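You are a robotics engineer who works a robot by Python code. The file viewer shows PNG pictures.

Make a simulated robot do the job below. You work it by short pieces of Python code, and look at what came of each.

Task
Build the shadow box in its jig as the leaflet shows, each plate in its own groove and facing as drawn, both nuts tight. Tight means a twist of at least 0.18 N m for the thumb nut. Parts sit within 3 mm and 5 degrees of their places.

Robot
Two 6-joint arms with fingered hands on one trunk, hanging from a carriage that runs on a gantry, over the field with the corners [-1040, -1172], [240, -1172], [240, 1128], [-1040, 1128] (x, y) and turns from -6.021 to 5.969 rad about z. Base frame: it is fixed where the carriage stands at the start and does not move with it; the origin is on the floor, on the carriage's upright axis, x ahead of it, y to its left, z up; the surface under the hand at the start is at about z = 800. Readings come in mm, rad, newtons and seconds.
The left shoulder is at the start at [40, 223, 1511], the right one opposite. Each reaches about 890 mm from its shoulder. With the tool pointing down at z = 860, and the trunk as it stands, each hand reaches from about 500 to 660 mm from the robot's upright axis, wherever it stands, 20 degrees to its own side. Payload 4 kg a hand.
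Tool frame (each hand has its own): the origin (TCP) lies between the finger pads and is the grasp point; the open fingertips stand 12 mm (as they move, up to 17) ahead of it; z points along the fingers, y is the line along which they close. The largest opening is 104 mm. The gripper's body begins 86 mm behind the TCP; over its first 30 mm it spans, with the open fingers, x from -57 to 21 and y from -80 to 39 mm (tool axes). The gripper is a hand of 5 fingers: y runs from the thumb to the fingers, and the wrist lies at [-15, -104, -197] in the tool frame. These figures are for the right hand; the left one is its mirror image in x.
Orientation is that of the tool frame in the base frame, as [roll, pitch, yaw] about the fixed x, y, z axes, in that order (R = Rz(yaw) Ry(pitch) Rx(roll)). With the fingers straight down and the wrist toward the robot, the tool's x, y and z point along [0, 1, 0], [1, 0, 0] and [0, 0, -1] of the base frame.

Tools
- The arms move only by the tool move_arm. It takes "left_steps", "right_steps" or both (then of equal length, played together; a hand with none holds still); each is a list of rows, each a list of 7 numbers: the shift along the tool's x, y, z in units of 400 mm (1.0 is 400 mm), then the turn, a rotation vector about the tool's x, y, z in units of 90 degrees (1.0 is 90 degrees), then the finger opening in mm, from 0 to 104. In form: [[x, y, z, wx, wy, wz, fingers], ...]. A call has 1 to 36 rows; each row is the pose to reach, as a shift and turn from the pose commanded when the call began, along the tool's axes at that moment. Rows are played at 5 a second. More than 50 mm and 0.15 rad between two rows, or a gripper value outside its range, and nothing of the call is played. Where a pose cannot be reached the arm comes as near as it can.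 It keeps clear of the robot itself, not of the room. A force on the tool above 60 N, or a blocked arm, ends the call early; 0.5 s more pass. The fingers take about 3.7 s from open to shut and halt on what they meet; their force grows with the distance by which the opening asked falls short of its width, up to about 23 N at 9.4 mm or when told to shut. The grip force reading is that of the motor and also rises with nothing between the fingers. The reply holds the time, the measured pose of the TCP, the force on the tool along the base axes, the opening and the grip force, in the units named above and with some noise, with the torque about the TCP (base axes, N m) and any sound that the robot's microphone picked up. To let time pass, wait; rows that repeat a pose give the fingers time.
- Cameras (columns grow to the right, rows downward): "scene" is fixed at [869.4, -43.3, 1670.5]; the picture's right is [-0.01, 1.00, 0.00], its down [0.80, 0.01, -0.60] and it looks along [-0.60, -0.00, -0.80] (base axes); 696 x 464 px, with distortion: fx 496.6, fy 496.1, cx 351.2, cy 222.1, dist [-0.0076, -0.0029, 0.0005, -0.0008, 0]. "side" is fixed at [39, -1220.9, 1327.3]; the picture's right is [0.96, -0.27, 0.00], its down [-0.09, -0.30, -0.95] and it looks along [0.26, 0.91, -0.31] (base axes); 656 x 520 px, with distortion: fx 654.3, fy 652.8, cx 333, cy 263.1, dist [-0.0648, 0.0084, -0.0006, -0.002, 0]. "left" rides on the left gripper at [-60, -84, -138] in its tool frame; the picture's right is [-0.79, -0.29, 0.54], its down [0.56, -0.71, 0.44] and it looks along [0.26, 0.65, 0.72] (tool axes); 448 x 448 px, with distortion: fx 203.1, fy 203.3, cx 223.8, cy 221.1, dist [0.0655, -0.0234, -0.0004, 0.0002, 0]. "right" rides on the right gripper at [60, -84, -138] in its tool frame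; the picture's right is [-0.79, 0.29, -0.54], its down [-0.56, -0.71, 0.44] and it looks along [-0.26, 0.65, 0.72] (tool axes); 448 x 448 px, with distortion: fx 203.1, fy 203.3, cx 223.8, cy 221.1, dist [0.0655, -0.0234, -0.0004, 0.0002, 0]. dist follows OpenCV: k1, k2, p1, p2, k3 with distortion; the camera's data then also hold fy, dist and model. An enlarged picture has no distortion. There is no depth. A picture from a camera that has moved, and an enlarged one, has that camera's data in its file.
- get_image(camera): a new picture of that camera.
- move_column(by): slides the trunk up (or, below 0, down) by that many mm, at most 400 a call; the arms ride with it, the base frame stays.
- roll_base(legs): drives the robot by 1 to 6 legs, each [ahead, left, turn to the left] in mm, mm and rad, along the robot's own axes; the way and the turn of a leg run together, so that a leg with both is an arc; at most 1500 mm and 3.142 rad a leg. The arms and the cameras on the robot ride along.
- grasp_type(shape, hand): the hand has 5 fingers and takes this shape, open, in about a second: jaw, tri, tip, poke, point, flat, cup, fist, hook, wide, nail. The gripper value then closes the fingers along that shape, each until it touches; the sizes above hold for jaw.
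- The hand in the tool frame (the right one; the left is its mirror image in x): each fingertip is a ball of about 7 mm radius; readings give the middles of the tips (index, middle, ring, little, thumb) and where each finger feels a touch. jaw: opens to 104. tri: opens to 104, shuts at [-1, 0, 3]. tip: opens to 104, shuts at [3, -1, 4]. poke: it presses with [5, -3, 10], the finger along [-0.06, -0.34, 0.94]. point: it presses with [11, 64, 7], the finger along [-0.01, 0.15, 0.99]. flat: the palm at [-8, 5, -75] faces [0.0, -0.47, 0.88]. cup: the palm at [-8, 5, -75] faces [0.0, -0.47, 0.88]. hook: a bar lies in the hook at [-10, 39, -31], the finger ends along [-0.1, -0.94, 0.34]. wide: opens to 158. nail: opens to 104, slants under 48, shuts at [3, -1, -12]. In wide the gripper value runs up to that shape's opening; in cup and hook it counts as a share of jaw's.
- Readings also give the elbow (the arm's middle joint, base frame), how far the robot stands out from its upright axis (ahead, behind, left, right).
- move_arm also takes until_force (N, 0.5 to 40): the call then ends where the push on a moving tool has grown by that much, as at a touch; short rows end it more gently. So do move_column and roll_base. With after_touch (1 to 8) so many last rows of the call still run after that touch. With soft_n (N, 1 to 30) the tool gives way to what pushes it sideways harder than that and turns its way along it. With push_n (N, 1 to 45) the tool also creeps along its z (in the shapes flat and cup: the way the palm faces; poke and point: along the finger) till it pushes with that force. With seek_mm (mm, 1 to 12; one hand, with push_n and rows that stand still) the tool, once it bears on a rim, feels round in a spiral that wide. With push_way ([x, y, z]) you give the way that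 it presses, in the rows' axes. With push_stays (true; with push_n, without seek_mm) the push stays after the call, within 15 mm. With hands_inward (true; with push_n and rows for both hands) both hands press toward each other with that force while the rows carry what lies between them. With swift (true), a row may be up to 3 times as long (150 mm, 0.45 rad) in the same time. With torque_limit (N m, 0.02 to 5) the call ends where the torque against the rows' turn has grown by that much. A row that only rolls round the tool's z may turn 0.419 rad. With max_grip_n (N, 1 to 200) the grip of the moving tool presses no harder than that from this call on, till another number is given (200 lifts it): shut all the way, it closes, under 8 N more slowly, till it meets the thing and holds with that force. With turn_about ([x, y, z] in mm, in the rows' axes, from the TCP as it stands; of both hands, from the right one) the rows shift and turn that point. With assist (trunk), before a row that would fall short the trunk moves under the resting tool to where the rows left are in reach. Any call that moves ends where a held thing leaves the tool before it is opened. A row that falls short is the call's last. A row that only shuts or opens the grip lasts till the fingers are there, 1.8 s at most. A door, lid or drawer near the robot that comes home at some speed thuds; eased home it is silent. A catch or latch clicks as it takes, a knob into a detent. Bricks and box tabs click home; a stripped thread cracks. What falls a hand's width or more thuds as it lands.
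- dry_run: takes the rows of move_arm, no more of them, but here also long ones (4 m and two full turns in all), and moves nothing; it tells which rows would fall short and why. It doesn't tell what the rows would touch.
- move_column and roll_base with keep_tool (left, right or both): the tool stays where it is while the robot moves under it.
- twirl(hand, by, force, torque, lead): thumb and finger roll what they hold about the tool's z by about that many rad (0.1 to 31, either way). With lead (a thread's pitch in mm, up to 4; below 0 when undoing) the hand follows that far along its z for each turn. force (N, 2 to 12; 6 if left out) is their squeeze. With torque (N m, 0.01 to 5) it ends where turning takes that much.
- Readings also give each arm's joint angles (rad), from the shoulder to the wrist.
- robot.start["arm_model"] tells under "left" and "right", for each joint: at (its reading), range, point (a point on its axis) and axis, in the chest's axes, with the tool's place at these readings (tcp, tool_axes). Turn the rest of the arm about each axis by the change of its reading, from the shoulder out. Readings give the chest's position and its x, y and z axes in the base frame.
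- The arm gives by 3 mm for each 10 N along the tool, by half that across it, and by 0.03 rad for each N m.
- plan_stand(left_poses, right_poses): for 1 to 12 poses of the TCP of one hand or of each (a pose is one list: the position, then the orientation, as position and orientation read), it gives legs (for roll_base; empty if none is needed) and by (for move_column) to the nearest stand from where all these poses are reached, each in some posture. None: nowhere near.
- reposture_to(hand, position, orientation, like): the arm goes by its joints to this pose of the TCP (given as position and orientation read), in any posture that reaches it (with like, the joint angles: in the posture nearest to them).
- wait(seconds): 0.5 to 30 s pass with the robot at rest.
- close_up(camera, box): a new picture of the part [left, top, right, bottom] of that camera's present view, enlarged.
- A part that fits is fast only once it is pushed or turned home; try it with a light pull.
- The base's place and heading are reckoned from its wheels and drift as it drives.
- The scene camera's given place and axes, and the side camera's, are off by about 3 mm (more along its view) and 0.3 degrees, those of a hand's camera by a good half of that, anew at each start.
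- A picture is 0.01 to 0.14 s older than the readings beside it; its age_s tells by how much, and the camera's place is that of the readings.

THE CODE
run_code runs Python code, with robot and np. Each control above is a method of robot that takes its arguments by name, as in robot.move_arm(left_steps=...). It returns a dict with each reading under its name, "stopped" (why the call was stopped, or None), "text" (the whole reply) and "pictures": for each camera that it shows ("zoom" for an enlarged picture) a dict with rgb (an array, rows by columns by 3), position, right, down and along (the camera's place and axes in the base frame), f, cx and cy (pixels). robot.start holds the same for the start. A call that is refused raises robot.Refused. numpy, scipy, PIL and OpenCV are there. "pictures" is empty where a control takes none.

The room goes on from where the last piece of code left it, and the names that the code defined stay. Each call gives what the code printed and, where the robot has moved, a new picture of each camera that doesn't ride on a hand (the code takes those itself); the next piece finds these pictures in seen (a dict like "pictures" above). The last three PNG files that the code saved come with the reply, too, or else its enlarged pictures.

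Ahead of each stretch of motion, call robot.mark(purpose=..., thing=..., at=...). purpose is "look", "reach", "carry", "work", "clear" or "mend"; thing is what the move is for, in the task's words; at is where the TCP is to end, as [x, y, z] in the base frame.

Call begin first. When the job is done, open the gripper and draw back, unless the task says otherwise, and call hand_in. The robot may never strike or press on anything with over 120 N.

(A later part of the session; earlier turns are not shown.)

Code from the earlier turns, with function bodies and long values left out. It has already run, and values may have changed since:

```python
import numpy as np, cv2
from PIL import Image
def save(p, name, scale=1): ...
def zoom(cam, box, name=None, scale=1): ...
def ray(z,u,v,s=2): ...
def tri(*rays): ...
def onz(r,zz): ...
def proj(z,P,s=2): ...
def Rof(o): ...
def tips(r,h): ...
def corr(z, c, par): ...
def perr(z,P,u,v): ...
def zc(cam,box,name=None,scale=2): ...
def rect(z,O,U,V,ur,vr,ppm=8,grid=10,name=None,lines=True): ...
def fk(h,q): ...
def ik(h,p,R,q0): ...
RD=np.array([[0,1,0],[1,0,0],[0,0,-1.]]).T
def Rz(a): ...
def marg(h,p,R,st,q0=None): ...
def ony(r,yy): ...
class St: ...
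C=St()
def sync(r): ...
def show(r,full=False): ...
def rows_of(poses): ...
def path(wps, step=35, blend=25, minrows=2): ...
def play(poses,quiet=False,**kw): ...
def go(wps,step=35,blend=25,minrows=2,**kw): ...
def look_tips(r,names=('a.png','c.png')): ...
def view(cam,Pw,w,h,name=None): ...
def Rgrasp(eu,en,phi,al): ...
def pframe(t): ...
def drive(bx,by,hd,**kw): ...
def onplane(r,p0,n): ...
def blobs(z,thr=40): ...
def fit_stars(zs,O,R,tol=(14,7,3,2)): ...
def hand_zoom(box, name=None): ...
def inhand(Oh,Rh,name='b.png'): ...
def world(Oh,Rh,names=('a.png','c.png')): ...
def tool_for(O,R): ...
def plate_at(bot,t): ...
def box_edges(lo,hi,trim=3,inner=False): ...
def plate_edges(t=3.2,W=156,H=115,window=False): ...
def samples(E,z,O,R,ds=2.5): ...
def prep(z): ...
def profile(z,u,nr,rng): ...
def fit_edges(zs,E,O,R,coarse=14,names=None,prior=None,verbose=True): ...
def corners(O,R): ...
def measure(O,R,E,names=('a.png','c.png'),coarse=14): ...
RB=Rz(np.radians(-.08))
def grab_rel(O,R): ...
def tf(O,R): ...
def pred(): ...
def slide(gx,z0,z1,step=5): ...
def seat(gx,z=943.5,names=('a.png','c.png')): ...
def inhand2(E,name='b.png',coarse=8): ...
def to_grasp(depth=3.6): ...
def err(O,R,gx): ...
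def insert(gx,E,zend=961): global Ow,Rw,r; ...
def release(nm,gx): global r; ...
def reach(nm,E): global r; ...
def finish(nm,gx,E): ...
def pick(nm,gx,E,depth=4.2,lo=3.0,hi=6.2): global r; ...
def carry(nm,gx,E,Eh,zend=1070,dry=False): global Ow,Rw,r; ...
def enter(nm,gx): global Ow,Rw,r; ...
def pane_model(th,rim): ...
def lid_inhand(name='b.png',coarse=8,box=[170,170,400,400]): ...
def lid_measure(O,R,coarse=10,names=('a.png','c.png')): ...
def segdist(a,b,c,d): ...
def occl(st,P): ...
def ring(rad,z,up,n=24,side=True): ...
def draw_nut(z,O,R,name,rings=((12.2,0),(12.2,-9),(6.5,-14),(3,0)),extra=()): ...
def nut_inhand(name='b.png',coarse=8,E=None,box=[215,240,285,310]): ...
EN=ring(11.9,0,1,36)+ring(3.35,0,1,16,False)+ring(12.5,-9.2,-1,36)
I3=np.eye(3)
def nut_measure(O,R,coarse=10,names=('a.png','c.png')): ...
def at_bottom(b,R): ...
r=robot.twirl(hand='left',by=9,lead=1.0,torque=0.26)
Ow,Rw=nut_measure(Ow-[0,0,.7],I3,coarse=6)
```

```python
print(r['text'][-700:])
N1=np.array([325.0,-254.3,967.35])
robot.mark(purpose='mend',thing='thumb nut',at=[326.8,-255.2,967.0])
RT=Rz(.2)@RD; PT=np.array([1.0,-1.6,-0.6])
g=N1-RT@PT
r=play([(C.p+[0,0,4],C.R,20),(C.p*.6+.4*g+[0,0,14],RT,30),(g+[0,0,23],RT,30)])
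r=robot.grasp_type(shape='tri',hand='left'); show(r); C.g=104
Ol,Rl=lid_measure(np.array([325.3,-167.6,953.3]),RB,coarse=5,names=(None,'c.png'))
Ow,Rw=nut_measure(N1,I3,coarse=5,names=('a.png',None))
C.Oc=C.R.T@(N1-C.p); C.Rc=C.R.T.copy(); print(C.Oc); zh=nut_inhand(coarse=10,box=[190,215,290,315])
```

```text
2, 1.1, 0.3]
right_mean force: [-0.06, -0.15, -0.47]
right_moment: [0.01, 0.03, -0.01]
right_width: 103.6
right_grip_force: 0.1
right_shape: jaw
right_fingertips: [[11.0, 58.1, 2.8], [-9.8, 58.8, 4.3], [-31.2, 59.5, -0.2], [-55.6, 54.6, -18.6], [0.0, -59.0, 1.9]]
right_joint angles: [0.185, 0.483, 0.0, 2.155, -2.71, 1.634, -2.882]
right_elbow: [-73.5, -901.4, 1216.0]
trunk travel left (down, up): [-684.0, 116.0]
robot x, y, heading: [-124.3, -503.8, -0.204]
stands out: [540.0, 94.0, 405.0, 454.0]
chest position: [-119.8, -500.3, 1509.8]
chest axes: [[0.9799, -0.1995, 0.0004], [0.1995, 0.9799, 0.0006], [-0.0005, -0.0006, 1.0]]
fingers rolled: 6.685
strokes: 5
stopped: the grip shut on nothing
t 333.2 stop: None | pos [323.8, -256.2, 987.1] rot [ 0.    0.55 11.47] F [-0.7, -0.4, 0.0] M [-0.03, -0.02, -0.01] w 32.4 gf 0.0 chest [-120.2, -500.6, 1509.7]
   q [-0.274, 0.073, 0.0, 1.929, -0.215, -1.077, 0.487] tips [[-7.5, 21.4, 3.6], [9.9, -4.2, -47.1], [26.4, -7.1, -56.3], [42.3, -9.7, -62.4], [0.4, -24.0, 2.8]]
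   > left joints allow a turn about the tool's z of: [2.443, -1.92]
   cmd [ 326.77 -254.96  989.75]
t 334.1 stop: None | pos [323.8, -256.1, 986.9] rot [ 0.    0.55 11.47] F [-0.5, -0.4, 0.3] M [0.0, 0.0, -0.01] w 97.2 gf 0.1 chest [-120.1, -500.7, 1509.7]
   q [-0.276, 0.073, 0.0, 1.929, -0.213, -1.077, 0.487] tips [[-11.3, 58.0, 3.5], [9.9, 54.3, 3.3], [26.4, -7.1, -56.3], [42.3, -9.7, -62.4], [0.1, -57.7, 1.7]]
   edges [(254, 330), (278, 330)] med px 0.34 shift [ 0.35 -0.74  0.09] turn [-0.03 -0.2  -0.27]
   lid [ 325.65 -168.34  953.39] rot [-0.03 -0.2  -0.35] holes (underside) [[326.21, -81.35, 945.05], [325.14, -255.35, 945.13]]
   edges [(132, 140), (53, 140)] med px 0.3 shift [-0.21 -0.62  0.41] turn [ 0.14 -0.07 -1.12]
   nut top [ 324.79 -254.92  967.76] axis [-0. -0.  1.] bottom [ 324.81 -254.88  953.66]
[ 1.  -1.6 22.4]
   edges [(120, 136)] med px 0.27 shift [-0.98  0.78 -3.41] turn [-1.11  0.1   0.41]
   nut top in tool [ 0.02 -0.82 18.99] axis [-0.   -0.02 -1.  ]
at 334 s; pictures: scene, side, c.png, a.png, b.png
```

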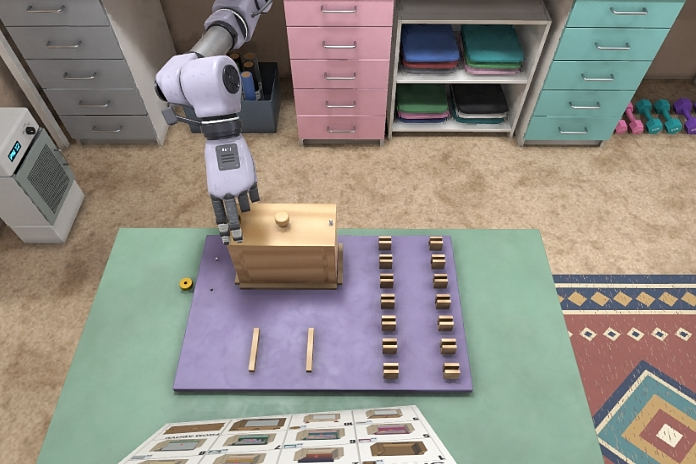

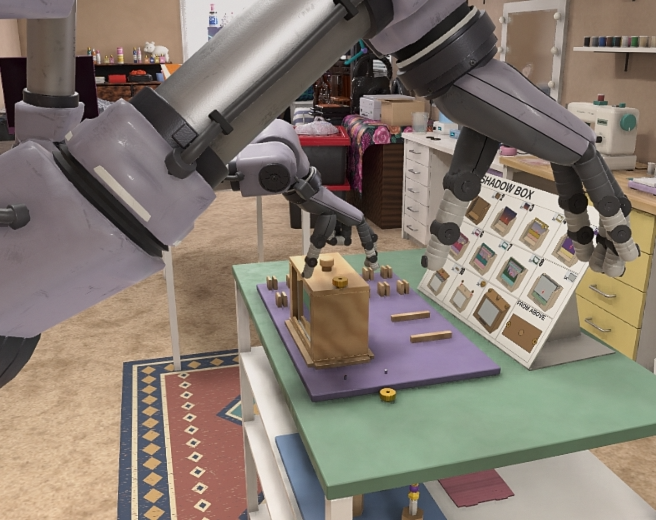

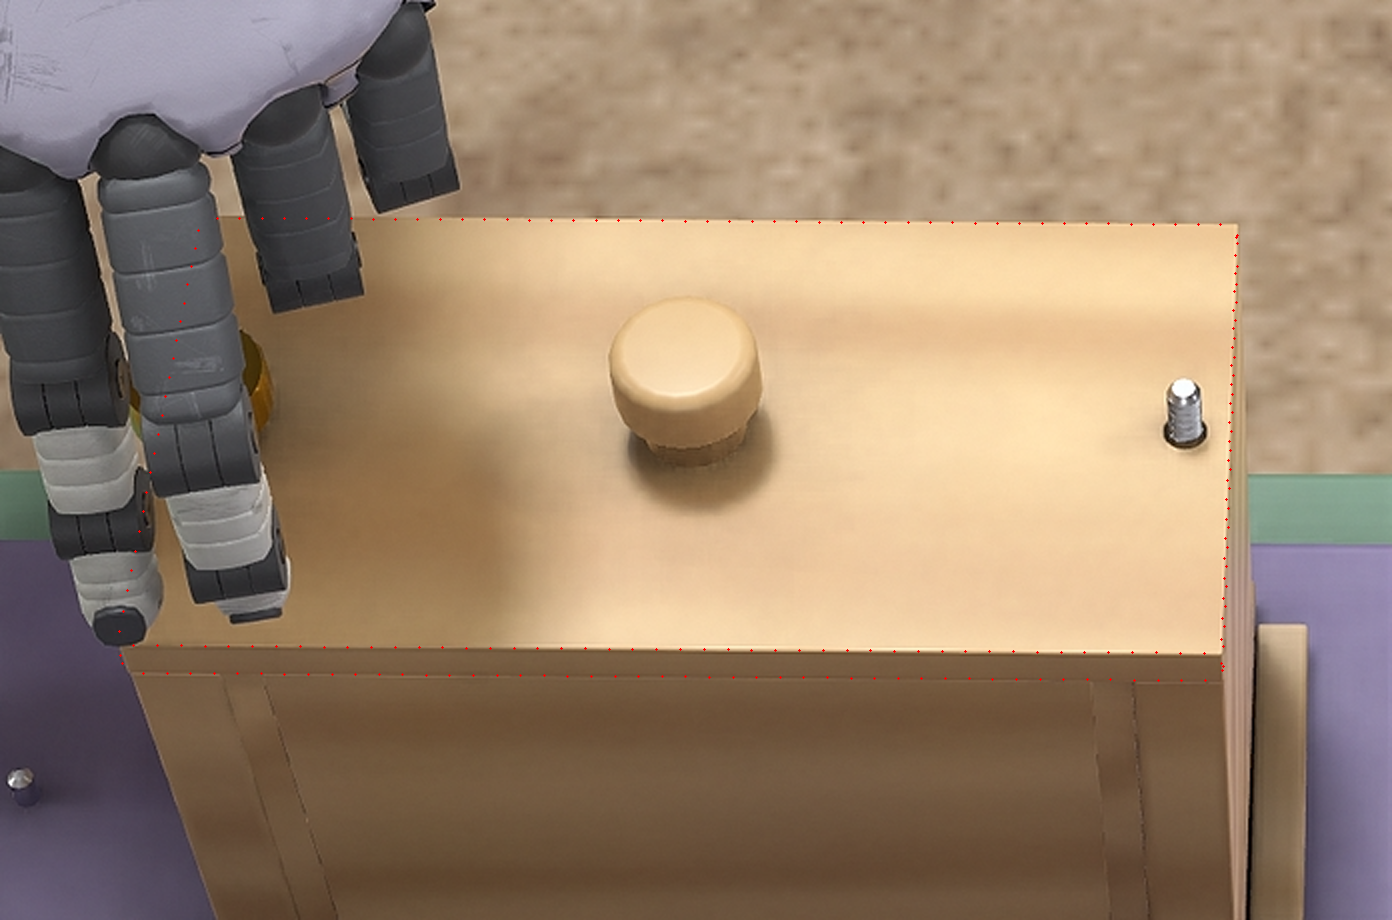

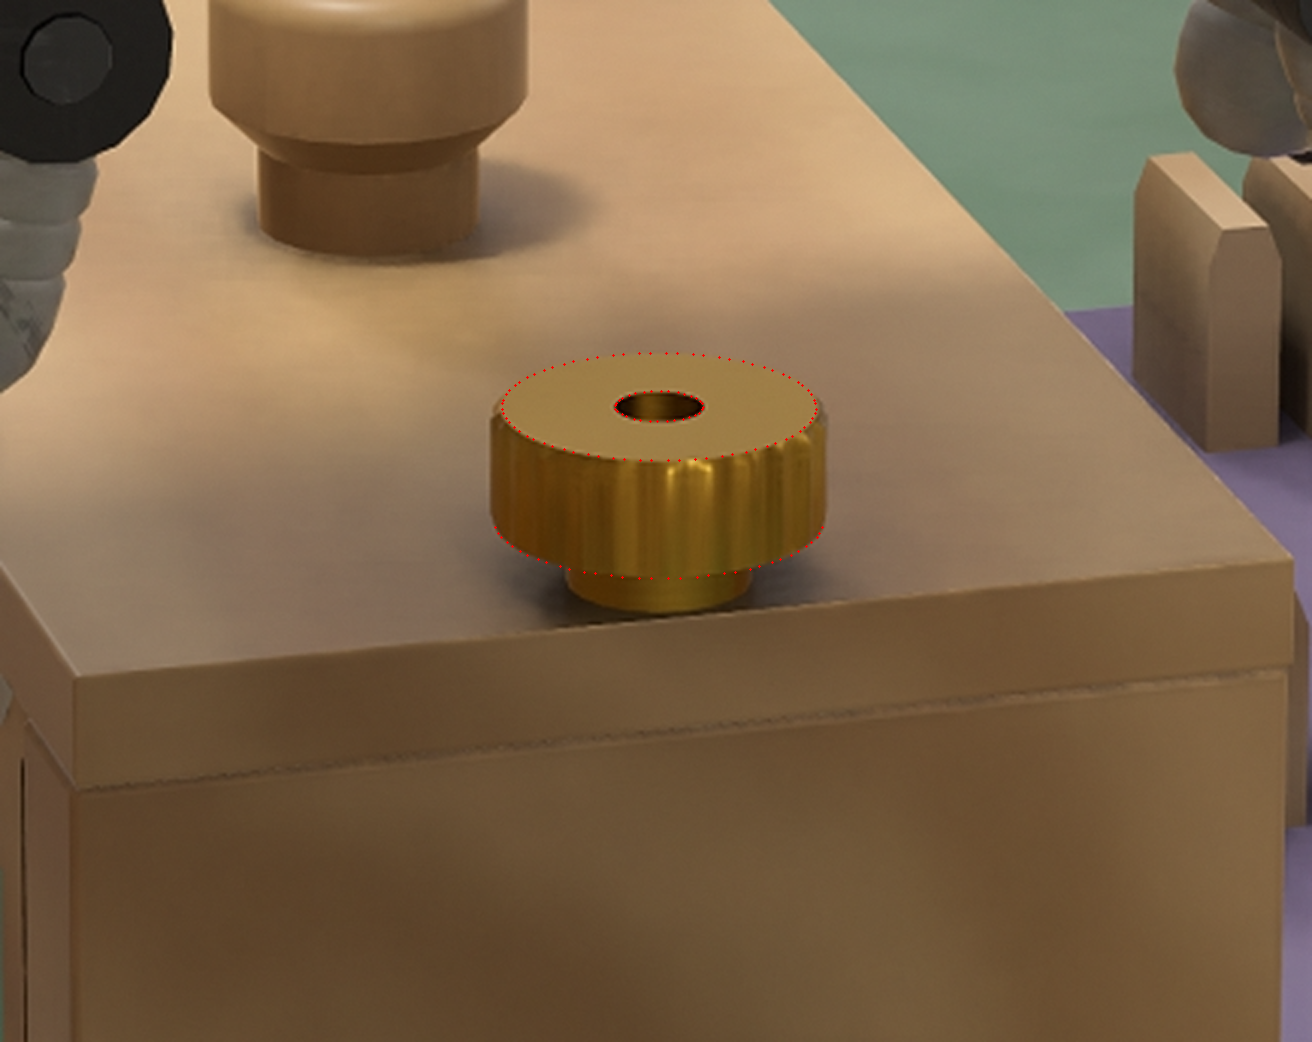

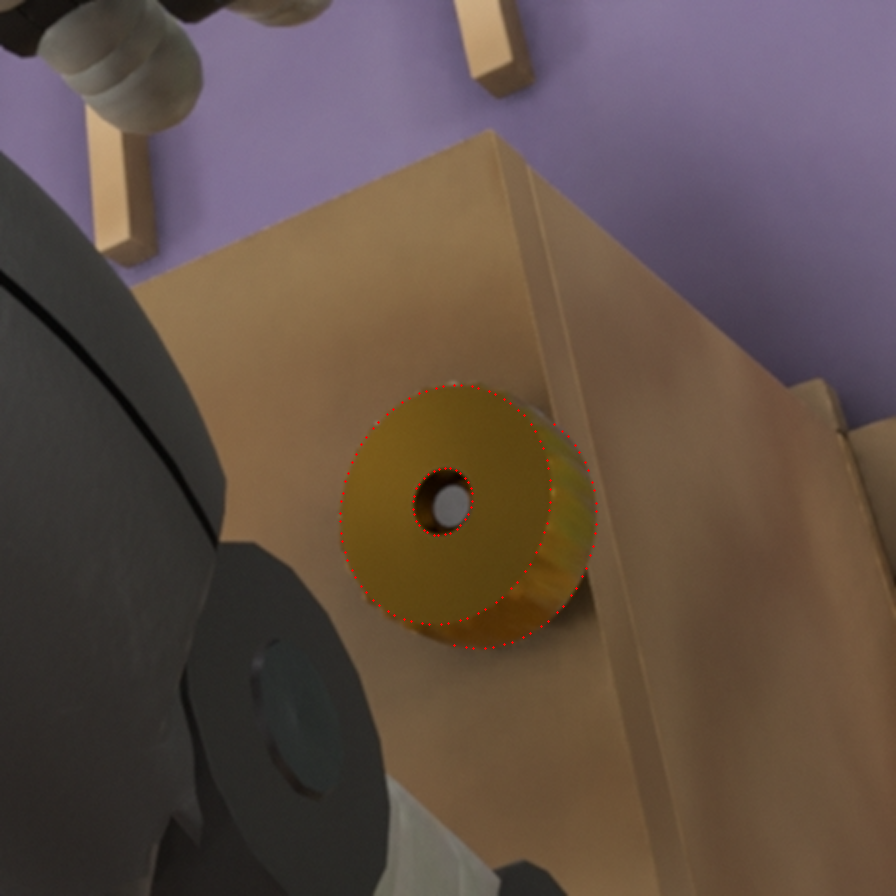

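```python
C.p=np.array([324.8,-255.5,986.9])
d=C.R@(np.array([0.0,-0.8,19.2])-PT); g=C.p+d; p0=C.p.copy()
ps=[(p0+d*[min(1,2*s),min(1,2*s),s],C.R,34) for s in (.03,.08,.14,.22,.32,.45,.6,.75,.9,1)]
r=play(ps+[(g,C.R,8)]*2,max_grip_n=20)
C.Oc=PT.copy(); zh=nut_inhand(coarse=8,box=[190,215,290,315])
Ow,Rw=nut_measure(N1,I3,coarse=5,names=('a.png',None))
```

```text
t 339.5 stop: None | pos [324.6, -258.9, 967.0] rot [ 0.    0.55 11.36] F [0.3, -1.9, 0.7] M [-0.01, 0.0, -0.03] w 16.2 gf 19.8 chest [-120.2, -500.9, 1509.7]
   q [-0.271, 0.063, 0.0, 1.861, -0.229, -1.012, 0.499] tips [[-6.5, 13.5, 4.5], [10.0, 16.2, 2.6], [26.2, -7.1, -61.6], [42.7, -10.3, -67.2], [0.4, -17.1, 3.2]]
   > left_mean force: [-0.29, -1.98, -0.05]
   > left_touch: [[-4.0, 10.9, 4.1], [8.4, 12.2, 3.5], -, -, [1.7, -12.0, 2.3]]
   > right_mean force: [-0.12, 0.07, 0.05]
   > left joints allow a turn about the tool's z of: [2.443, -1.92]
   cmd [ 325.78 -256.32  967.1 ]
   edges [(78, 136)] med px 0.29 shift [1.78 0.92 0.19] turn [0.54 0.58 1.  ]
   nut top in tool [ 2.78 -0.68 -0.41] axis [-0.01 -0.01 -1.  ]
   edges [(93, 140), (35, 140)] med px 0.3 shift [-0.2  -0.59  0.29] turn [ 0.05 -0.1   0.56]
   nut top [ 324.8  -254.89  967.64] axis [-0. -0.  1.] bottom [ 324.82 -254.87  953.54]
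at 339 s; pictures: scene, side, b.png, a.png
```

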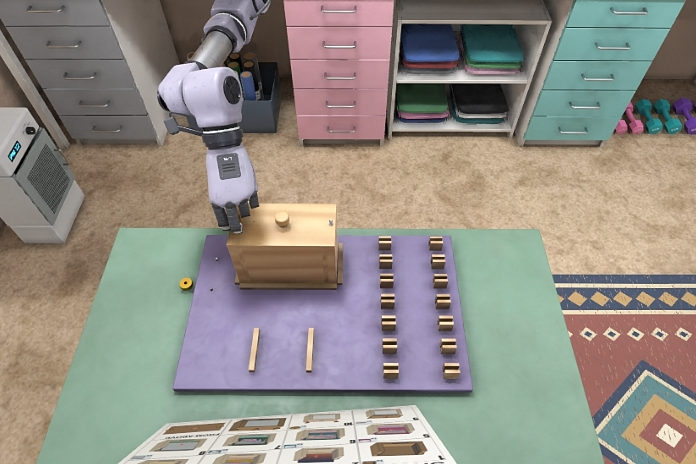

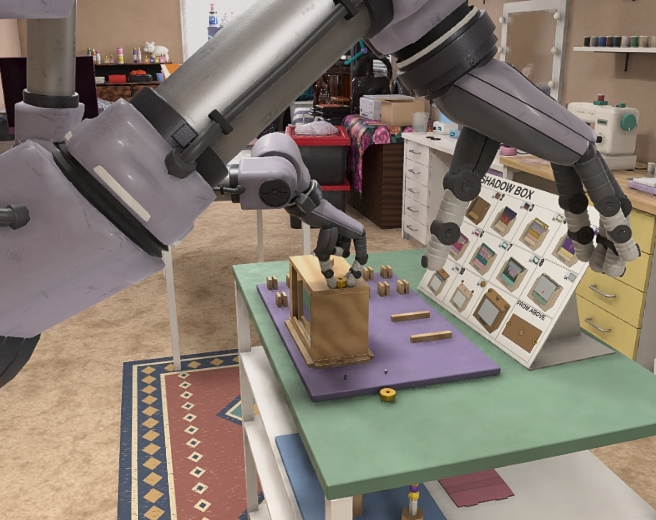

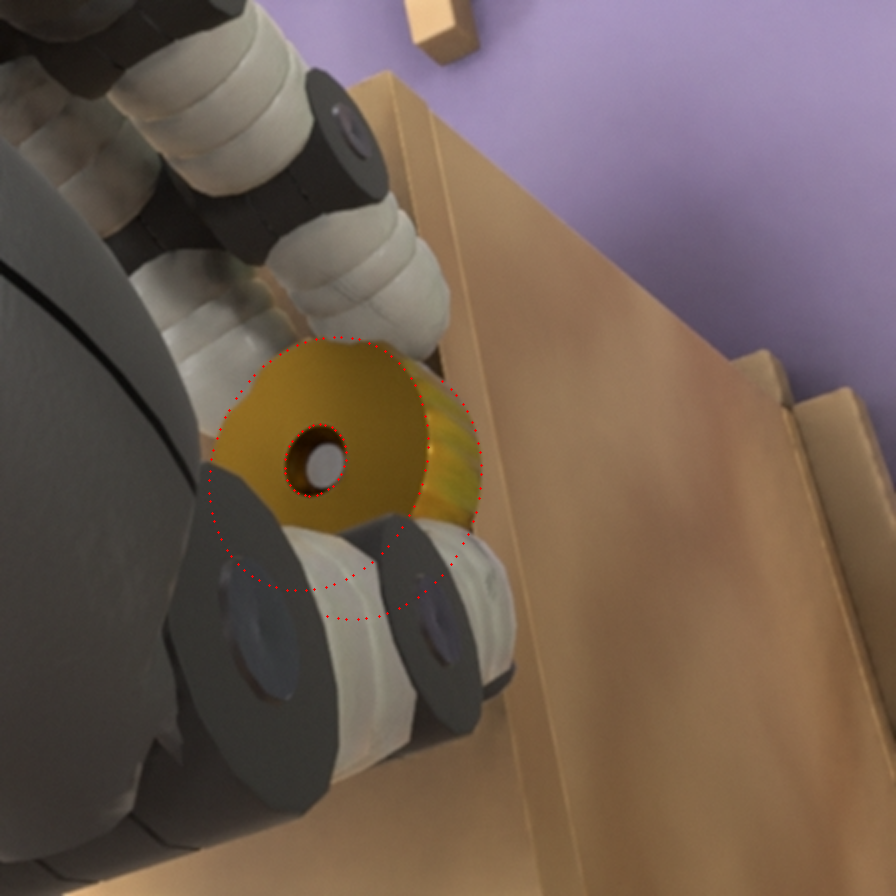

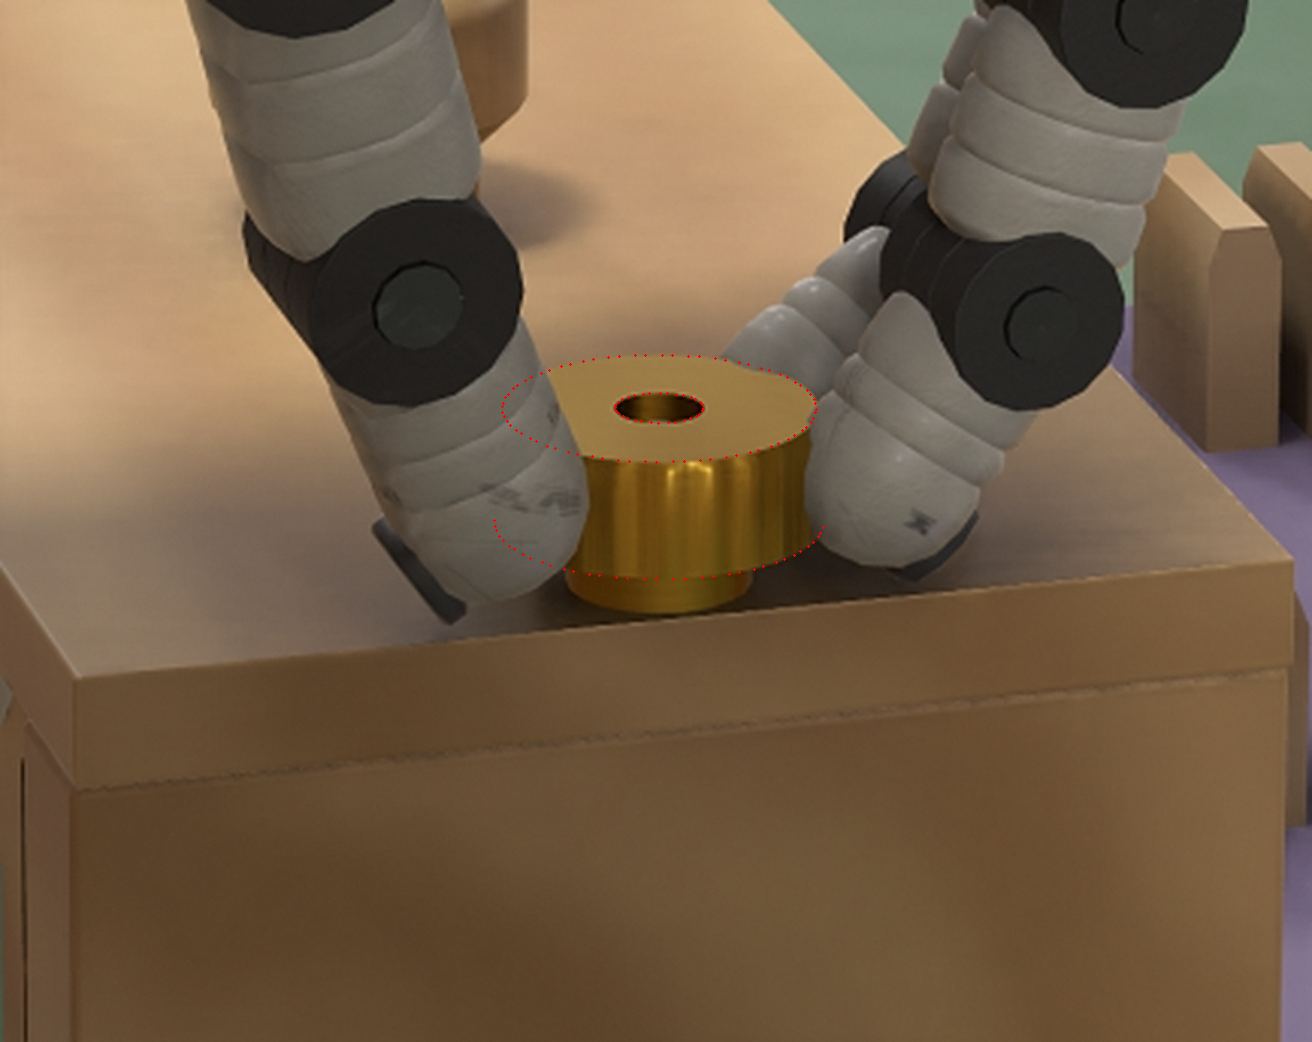

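```python
def twist(total,step,Pt,g,lead=0,**kw):
    c=C.p+C.R@Pt; p0,R0=C.p.copy(),C.R.copy(); n=int(np.ceil(abs(total)/step))
    ps=[(c+Rz(-a)@(p0-c)-[0,0,lead*a/2/np.pi],Rz(-a)@R0,g) for a in np.linspace(0,total,n+1)[1:]]
    return play(ps,**kw)
robot.mark(purpose='work',thing='thumb nut',at=[float(v) for v in C.p])
zb=view('side',N1-[0,0,7],16,13,'c.png')
r=twist(.72,.04,np.array([2.2,-.8,0]),8,torque_limit=.25)
za=view('side',N1-[0,0,7],16,13,'a.png'); zh=nut_inhand(coarse=8,box=[190,215,290,315])
```

```text
t 346.0 stop: None | pos [322.2, -257.7, 966.5] rot [ -0.28   0.29 -29.84] F [-2.2, -1.9, 0.9] M [-0.05, -0.02, 0.14] w 15.3 gf 18.7 chest [-120.3, -500.9, 1509.7]
   q [-0.29, 0.344, 0.0, 1.915, 0.483, -0.983, -0.246] tips [[-7.3, 12.8, 3.7], [10.0, 14.7, 3.7], [27.6, -4.9, -65.8], [42.8, -6.4, -70.2], [-1.0, -17.5, 2.8]]
   > left_touch: [[-3.7, 9.2, 4.0], [8.8, 11.2, 3.3], -, -, [0.6, -11.8, 3.2]]
   > left joints allow a turn about the tool's z of: [1.745, -2.618]
   cmd [ 324.16 -256.63  967.1 ]
   edges [(73, 136)] med px 0.22 shift [ 0.68 -0.32  0.48] turn [0.16 0.5  1.53]
   nut top in tool [ 3.46 -1.    0.07] axis [-0.02 -0.01 -1.  ]
at 346 s; pictures: scene, side, c.png, a.png, b.png
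```

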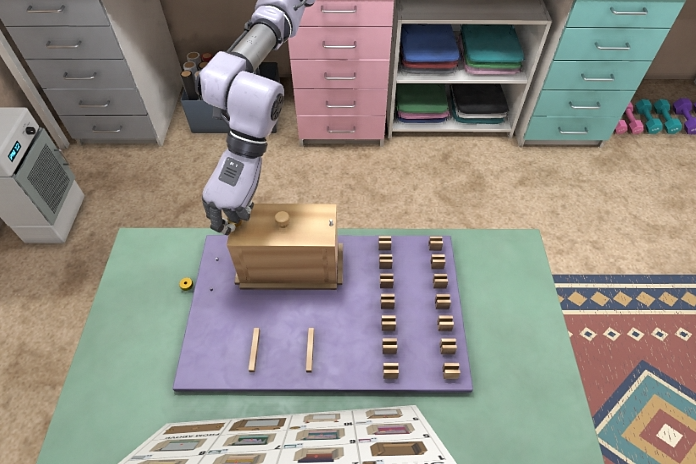

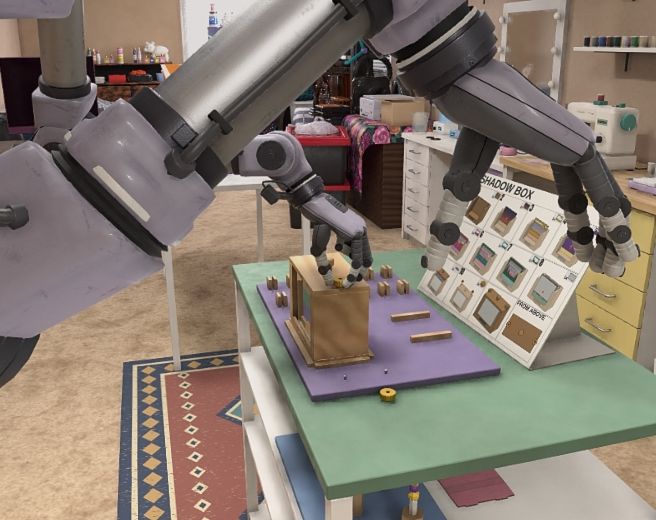

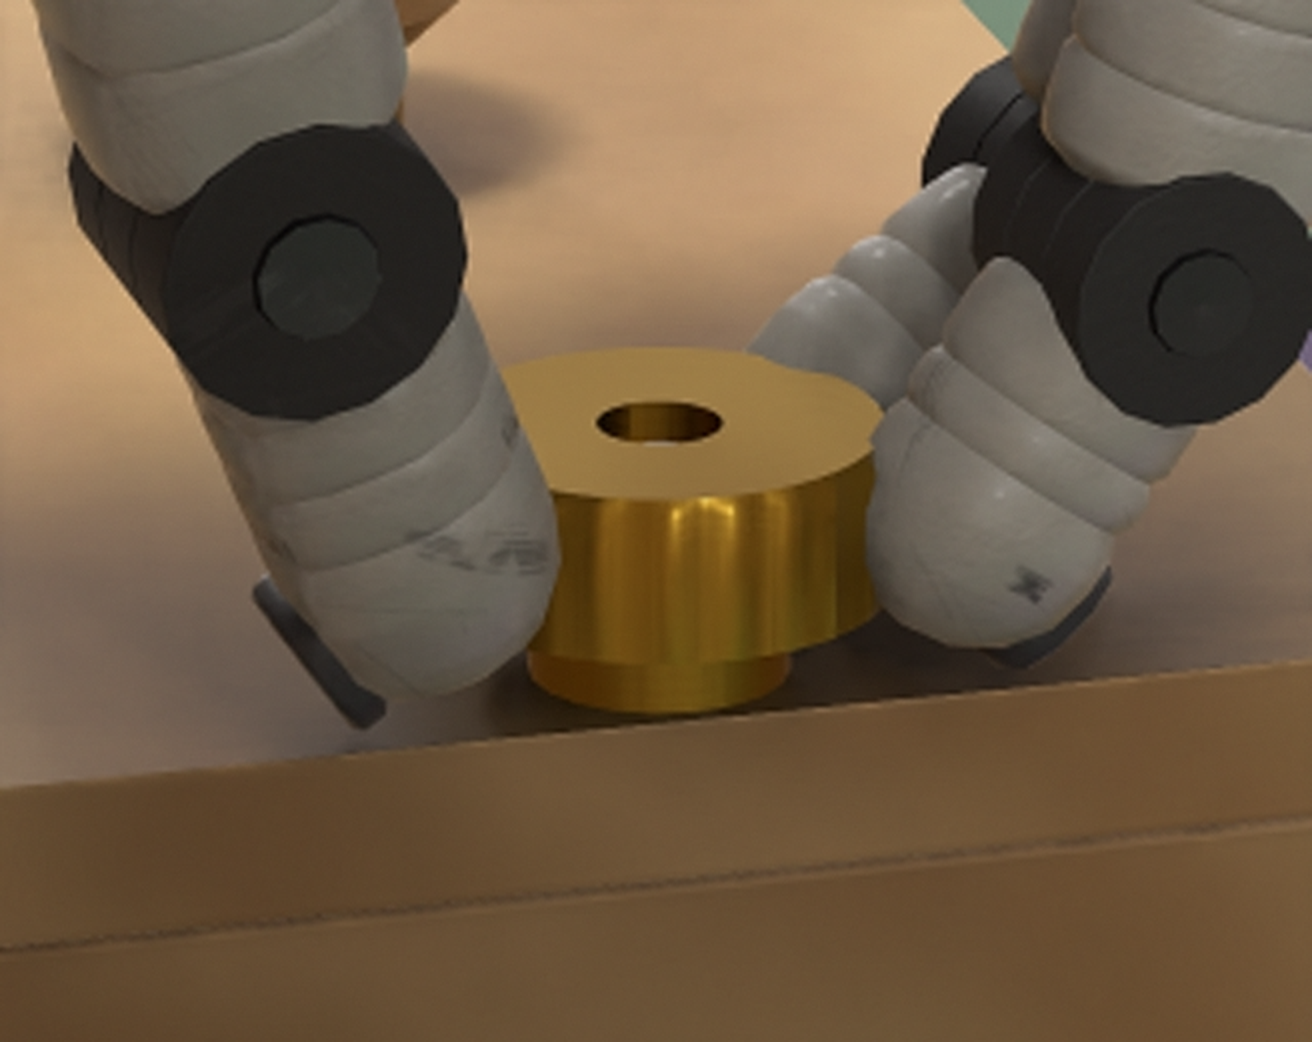

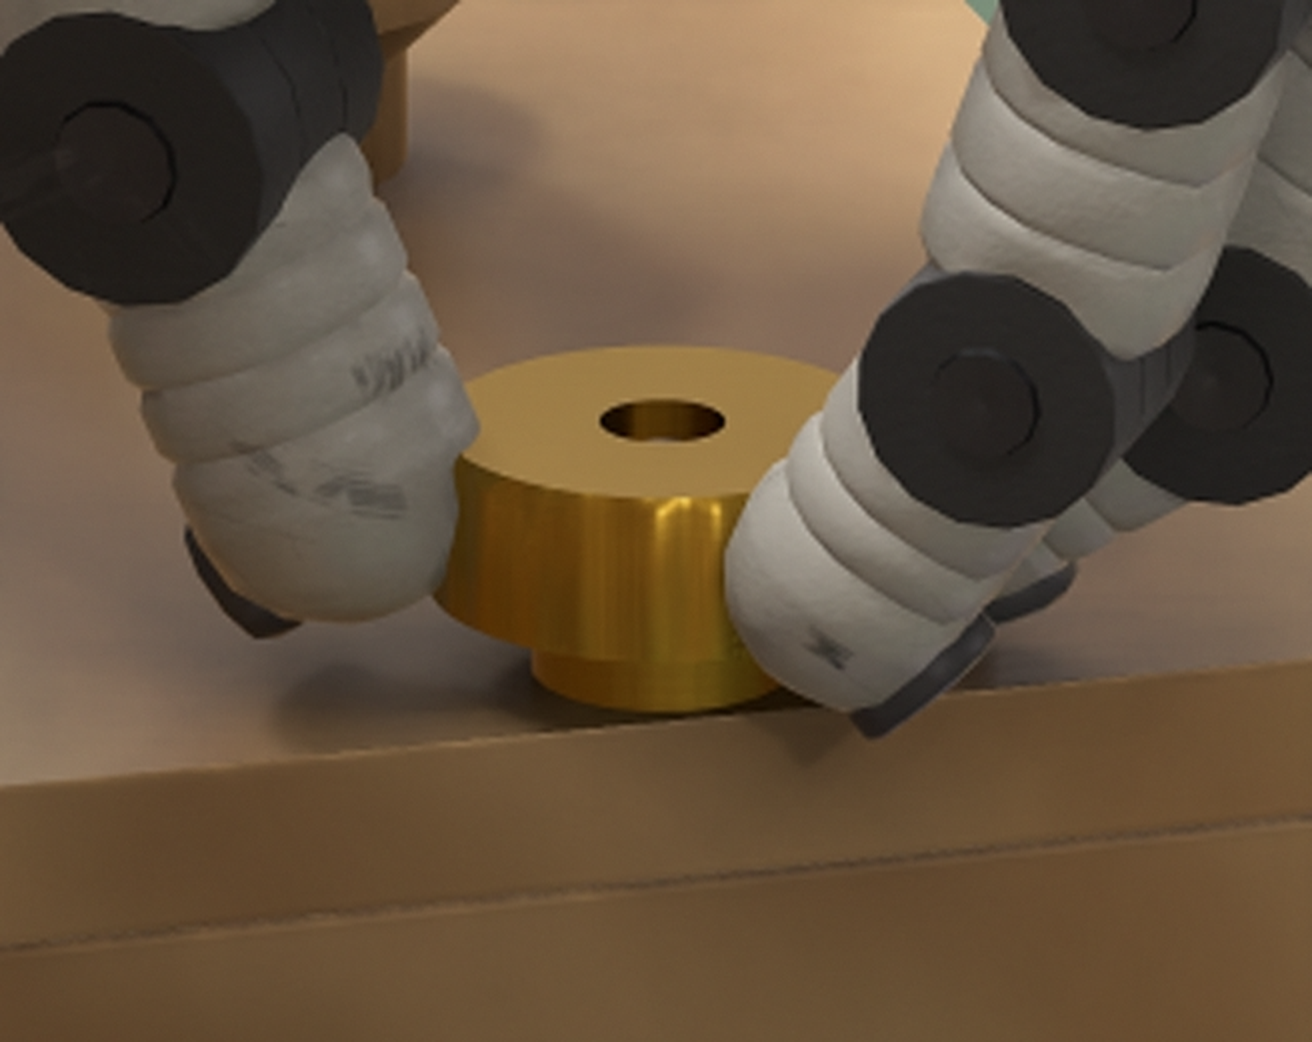

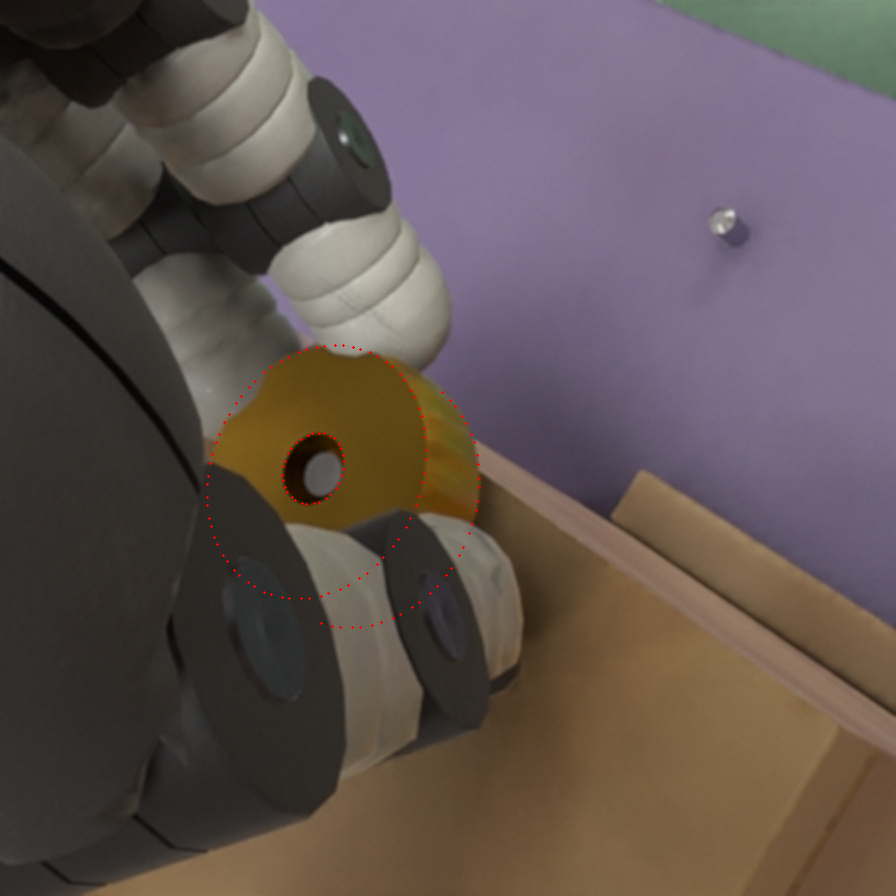

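```python
def readings(n=8):
    out=[]
    for i in range(n):
        q=robot.get_image(camera='left')
        if 'left_moment' not in q: print(q['text']); return None
        out.append(q['left_moment']+q['left_force']+[q['left_grip_force'],q['clock']])
    return np.array(out)
A=readings(); print(A)
def unwrap(z,O,a0=-2.9,a1=-.8):
    a=np.linspace(a0,a1,1260); h=np.linspace(1,-11,200); A,H=np.meshgrid(a,h)
    P=O+np.stack([12.5*np.cos(A),12.5*np.sin(A),H],-1); u=proj(z,P.reshape(-1,3),1).reshape(*A.shape,2).astype(np.float32)
    return cv2.remap(np.asarray(z['rgb']).astype(np.uint8),u[...,0],u[...,1],cv2.INTER_CUBIC)
def ctr(z):
    O,R=fit_edges([z],EN,np.array([324.9,-254.7,967.55]),I3,5,None,verbose=False); return O
Image.fromarray(np.vstack([unwrap(z_,ctr(z_)) for z_ in (zb,za)])).save('a.png')
```

```text
taken
None
at 346 s; pictures: a.png
```

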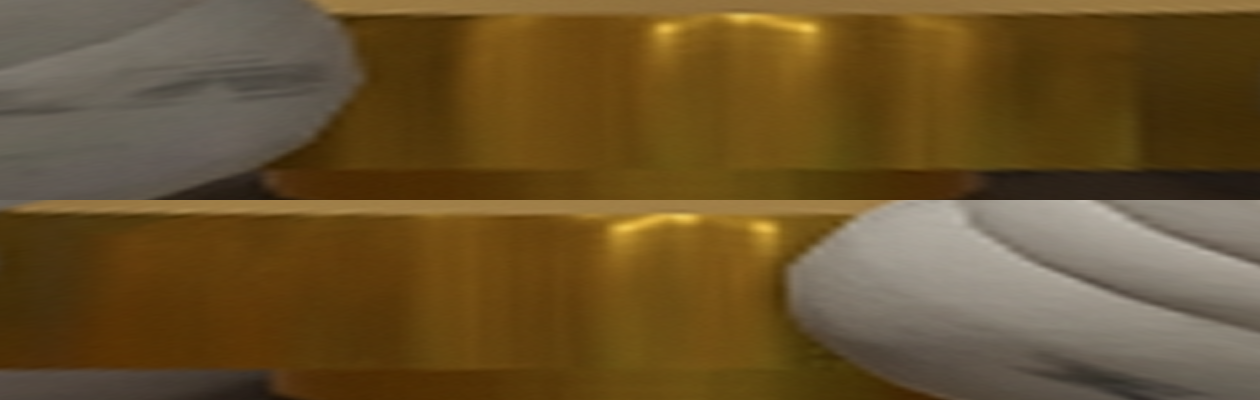

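```python
r=twist(.14,.035,np.array([2.6,-.9,0]),8,torque_limit=.14)
za2=view('side',N1-[0,0,7],16,13,'c.png'); zh2=nut_inhand(coarse=8,box=[190,215,290,315])
Image.fromarray(np.vstack([unwrap(z_,ctr(z_)) for z_ in (zb,za,za2)])).save('a.png')
```

```text
t 347.1 stop: None | pos [321.8, -257.9, 966.5] rot [ -0.65   0.26 -37.69] F [-2.4, -2.5, -0.1] M [0.04, -0.02, 0.24] w 15.3 gf 18.6 chest [-120.4, -500.9, 1509.7]
   q [-0.274, 0.394, 0.0, 1.904, 0.621, -1.002, -0.394] tips [[-7.2, 11.7, 4.3], [9.7, 15.1, 3.0], [27.6, -4.9, -65.8], [42.8, -6.4, -70.2], [-2.2, -17.4, 3.7]]
   > left_touch: [[-4.1, 8.6, 3.7], [7.6, 12.0, 3.0], -, -, [1.1, -11.9, 2.6]]
   > left joints allow a turn about the tool's z of: [1.571, -2.793]
   cmd [ 323.79 -256.53  967.1 ]
   edges [(71, 136)] med px 0.24 shift [ 0.49 -0.29  0.2 ] turn [-0.22  0.05 -0.45]
   nut top in tool [ 3.95 -1.29  0.26] axis [-0.02 -0.01 -1.  ]
at 347 s; pictures: scene, side, c.png, b.png, a.png
```

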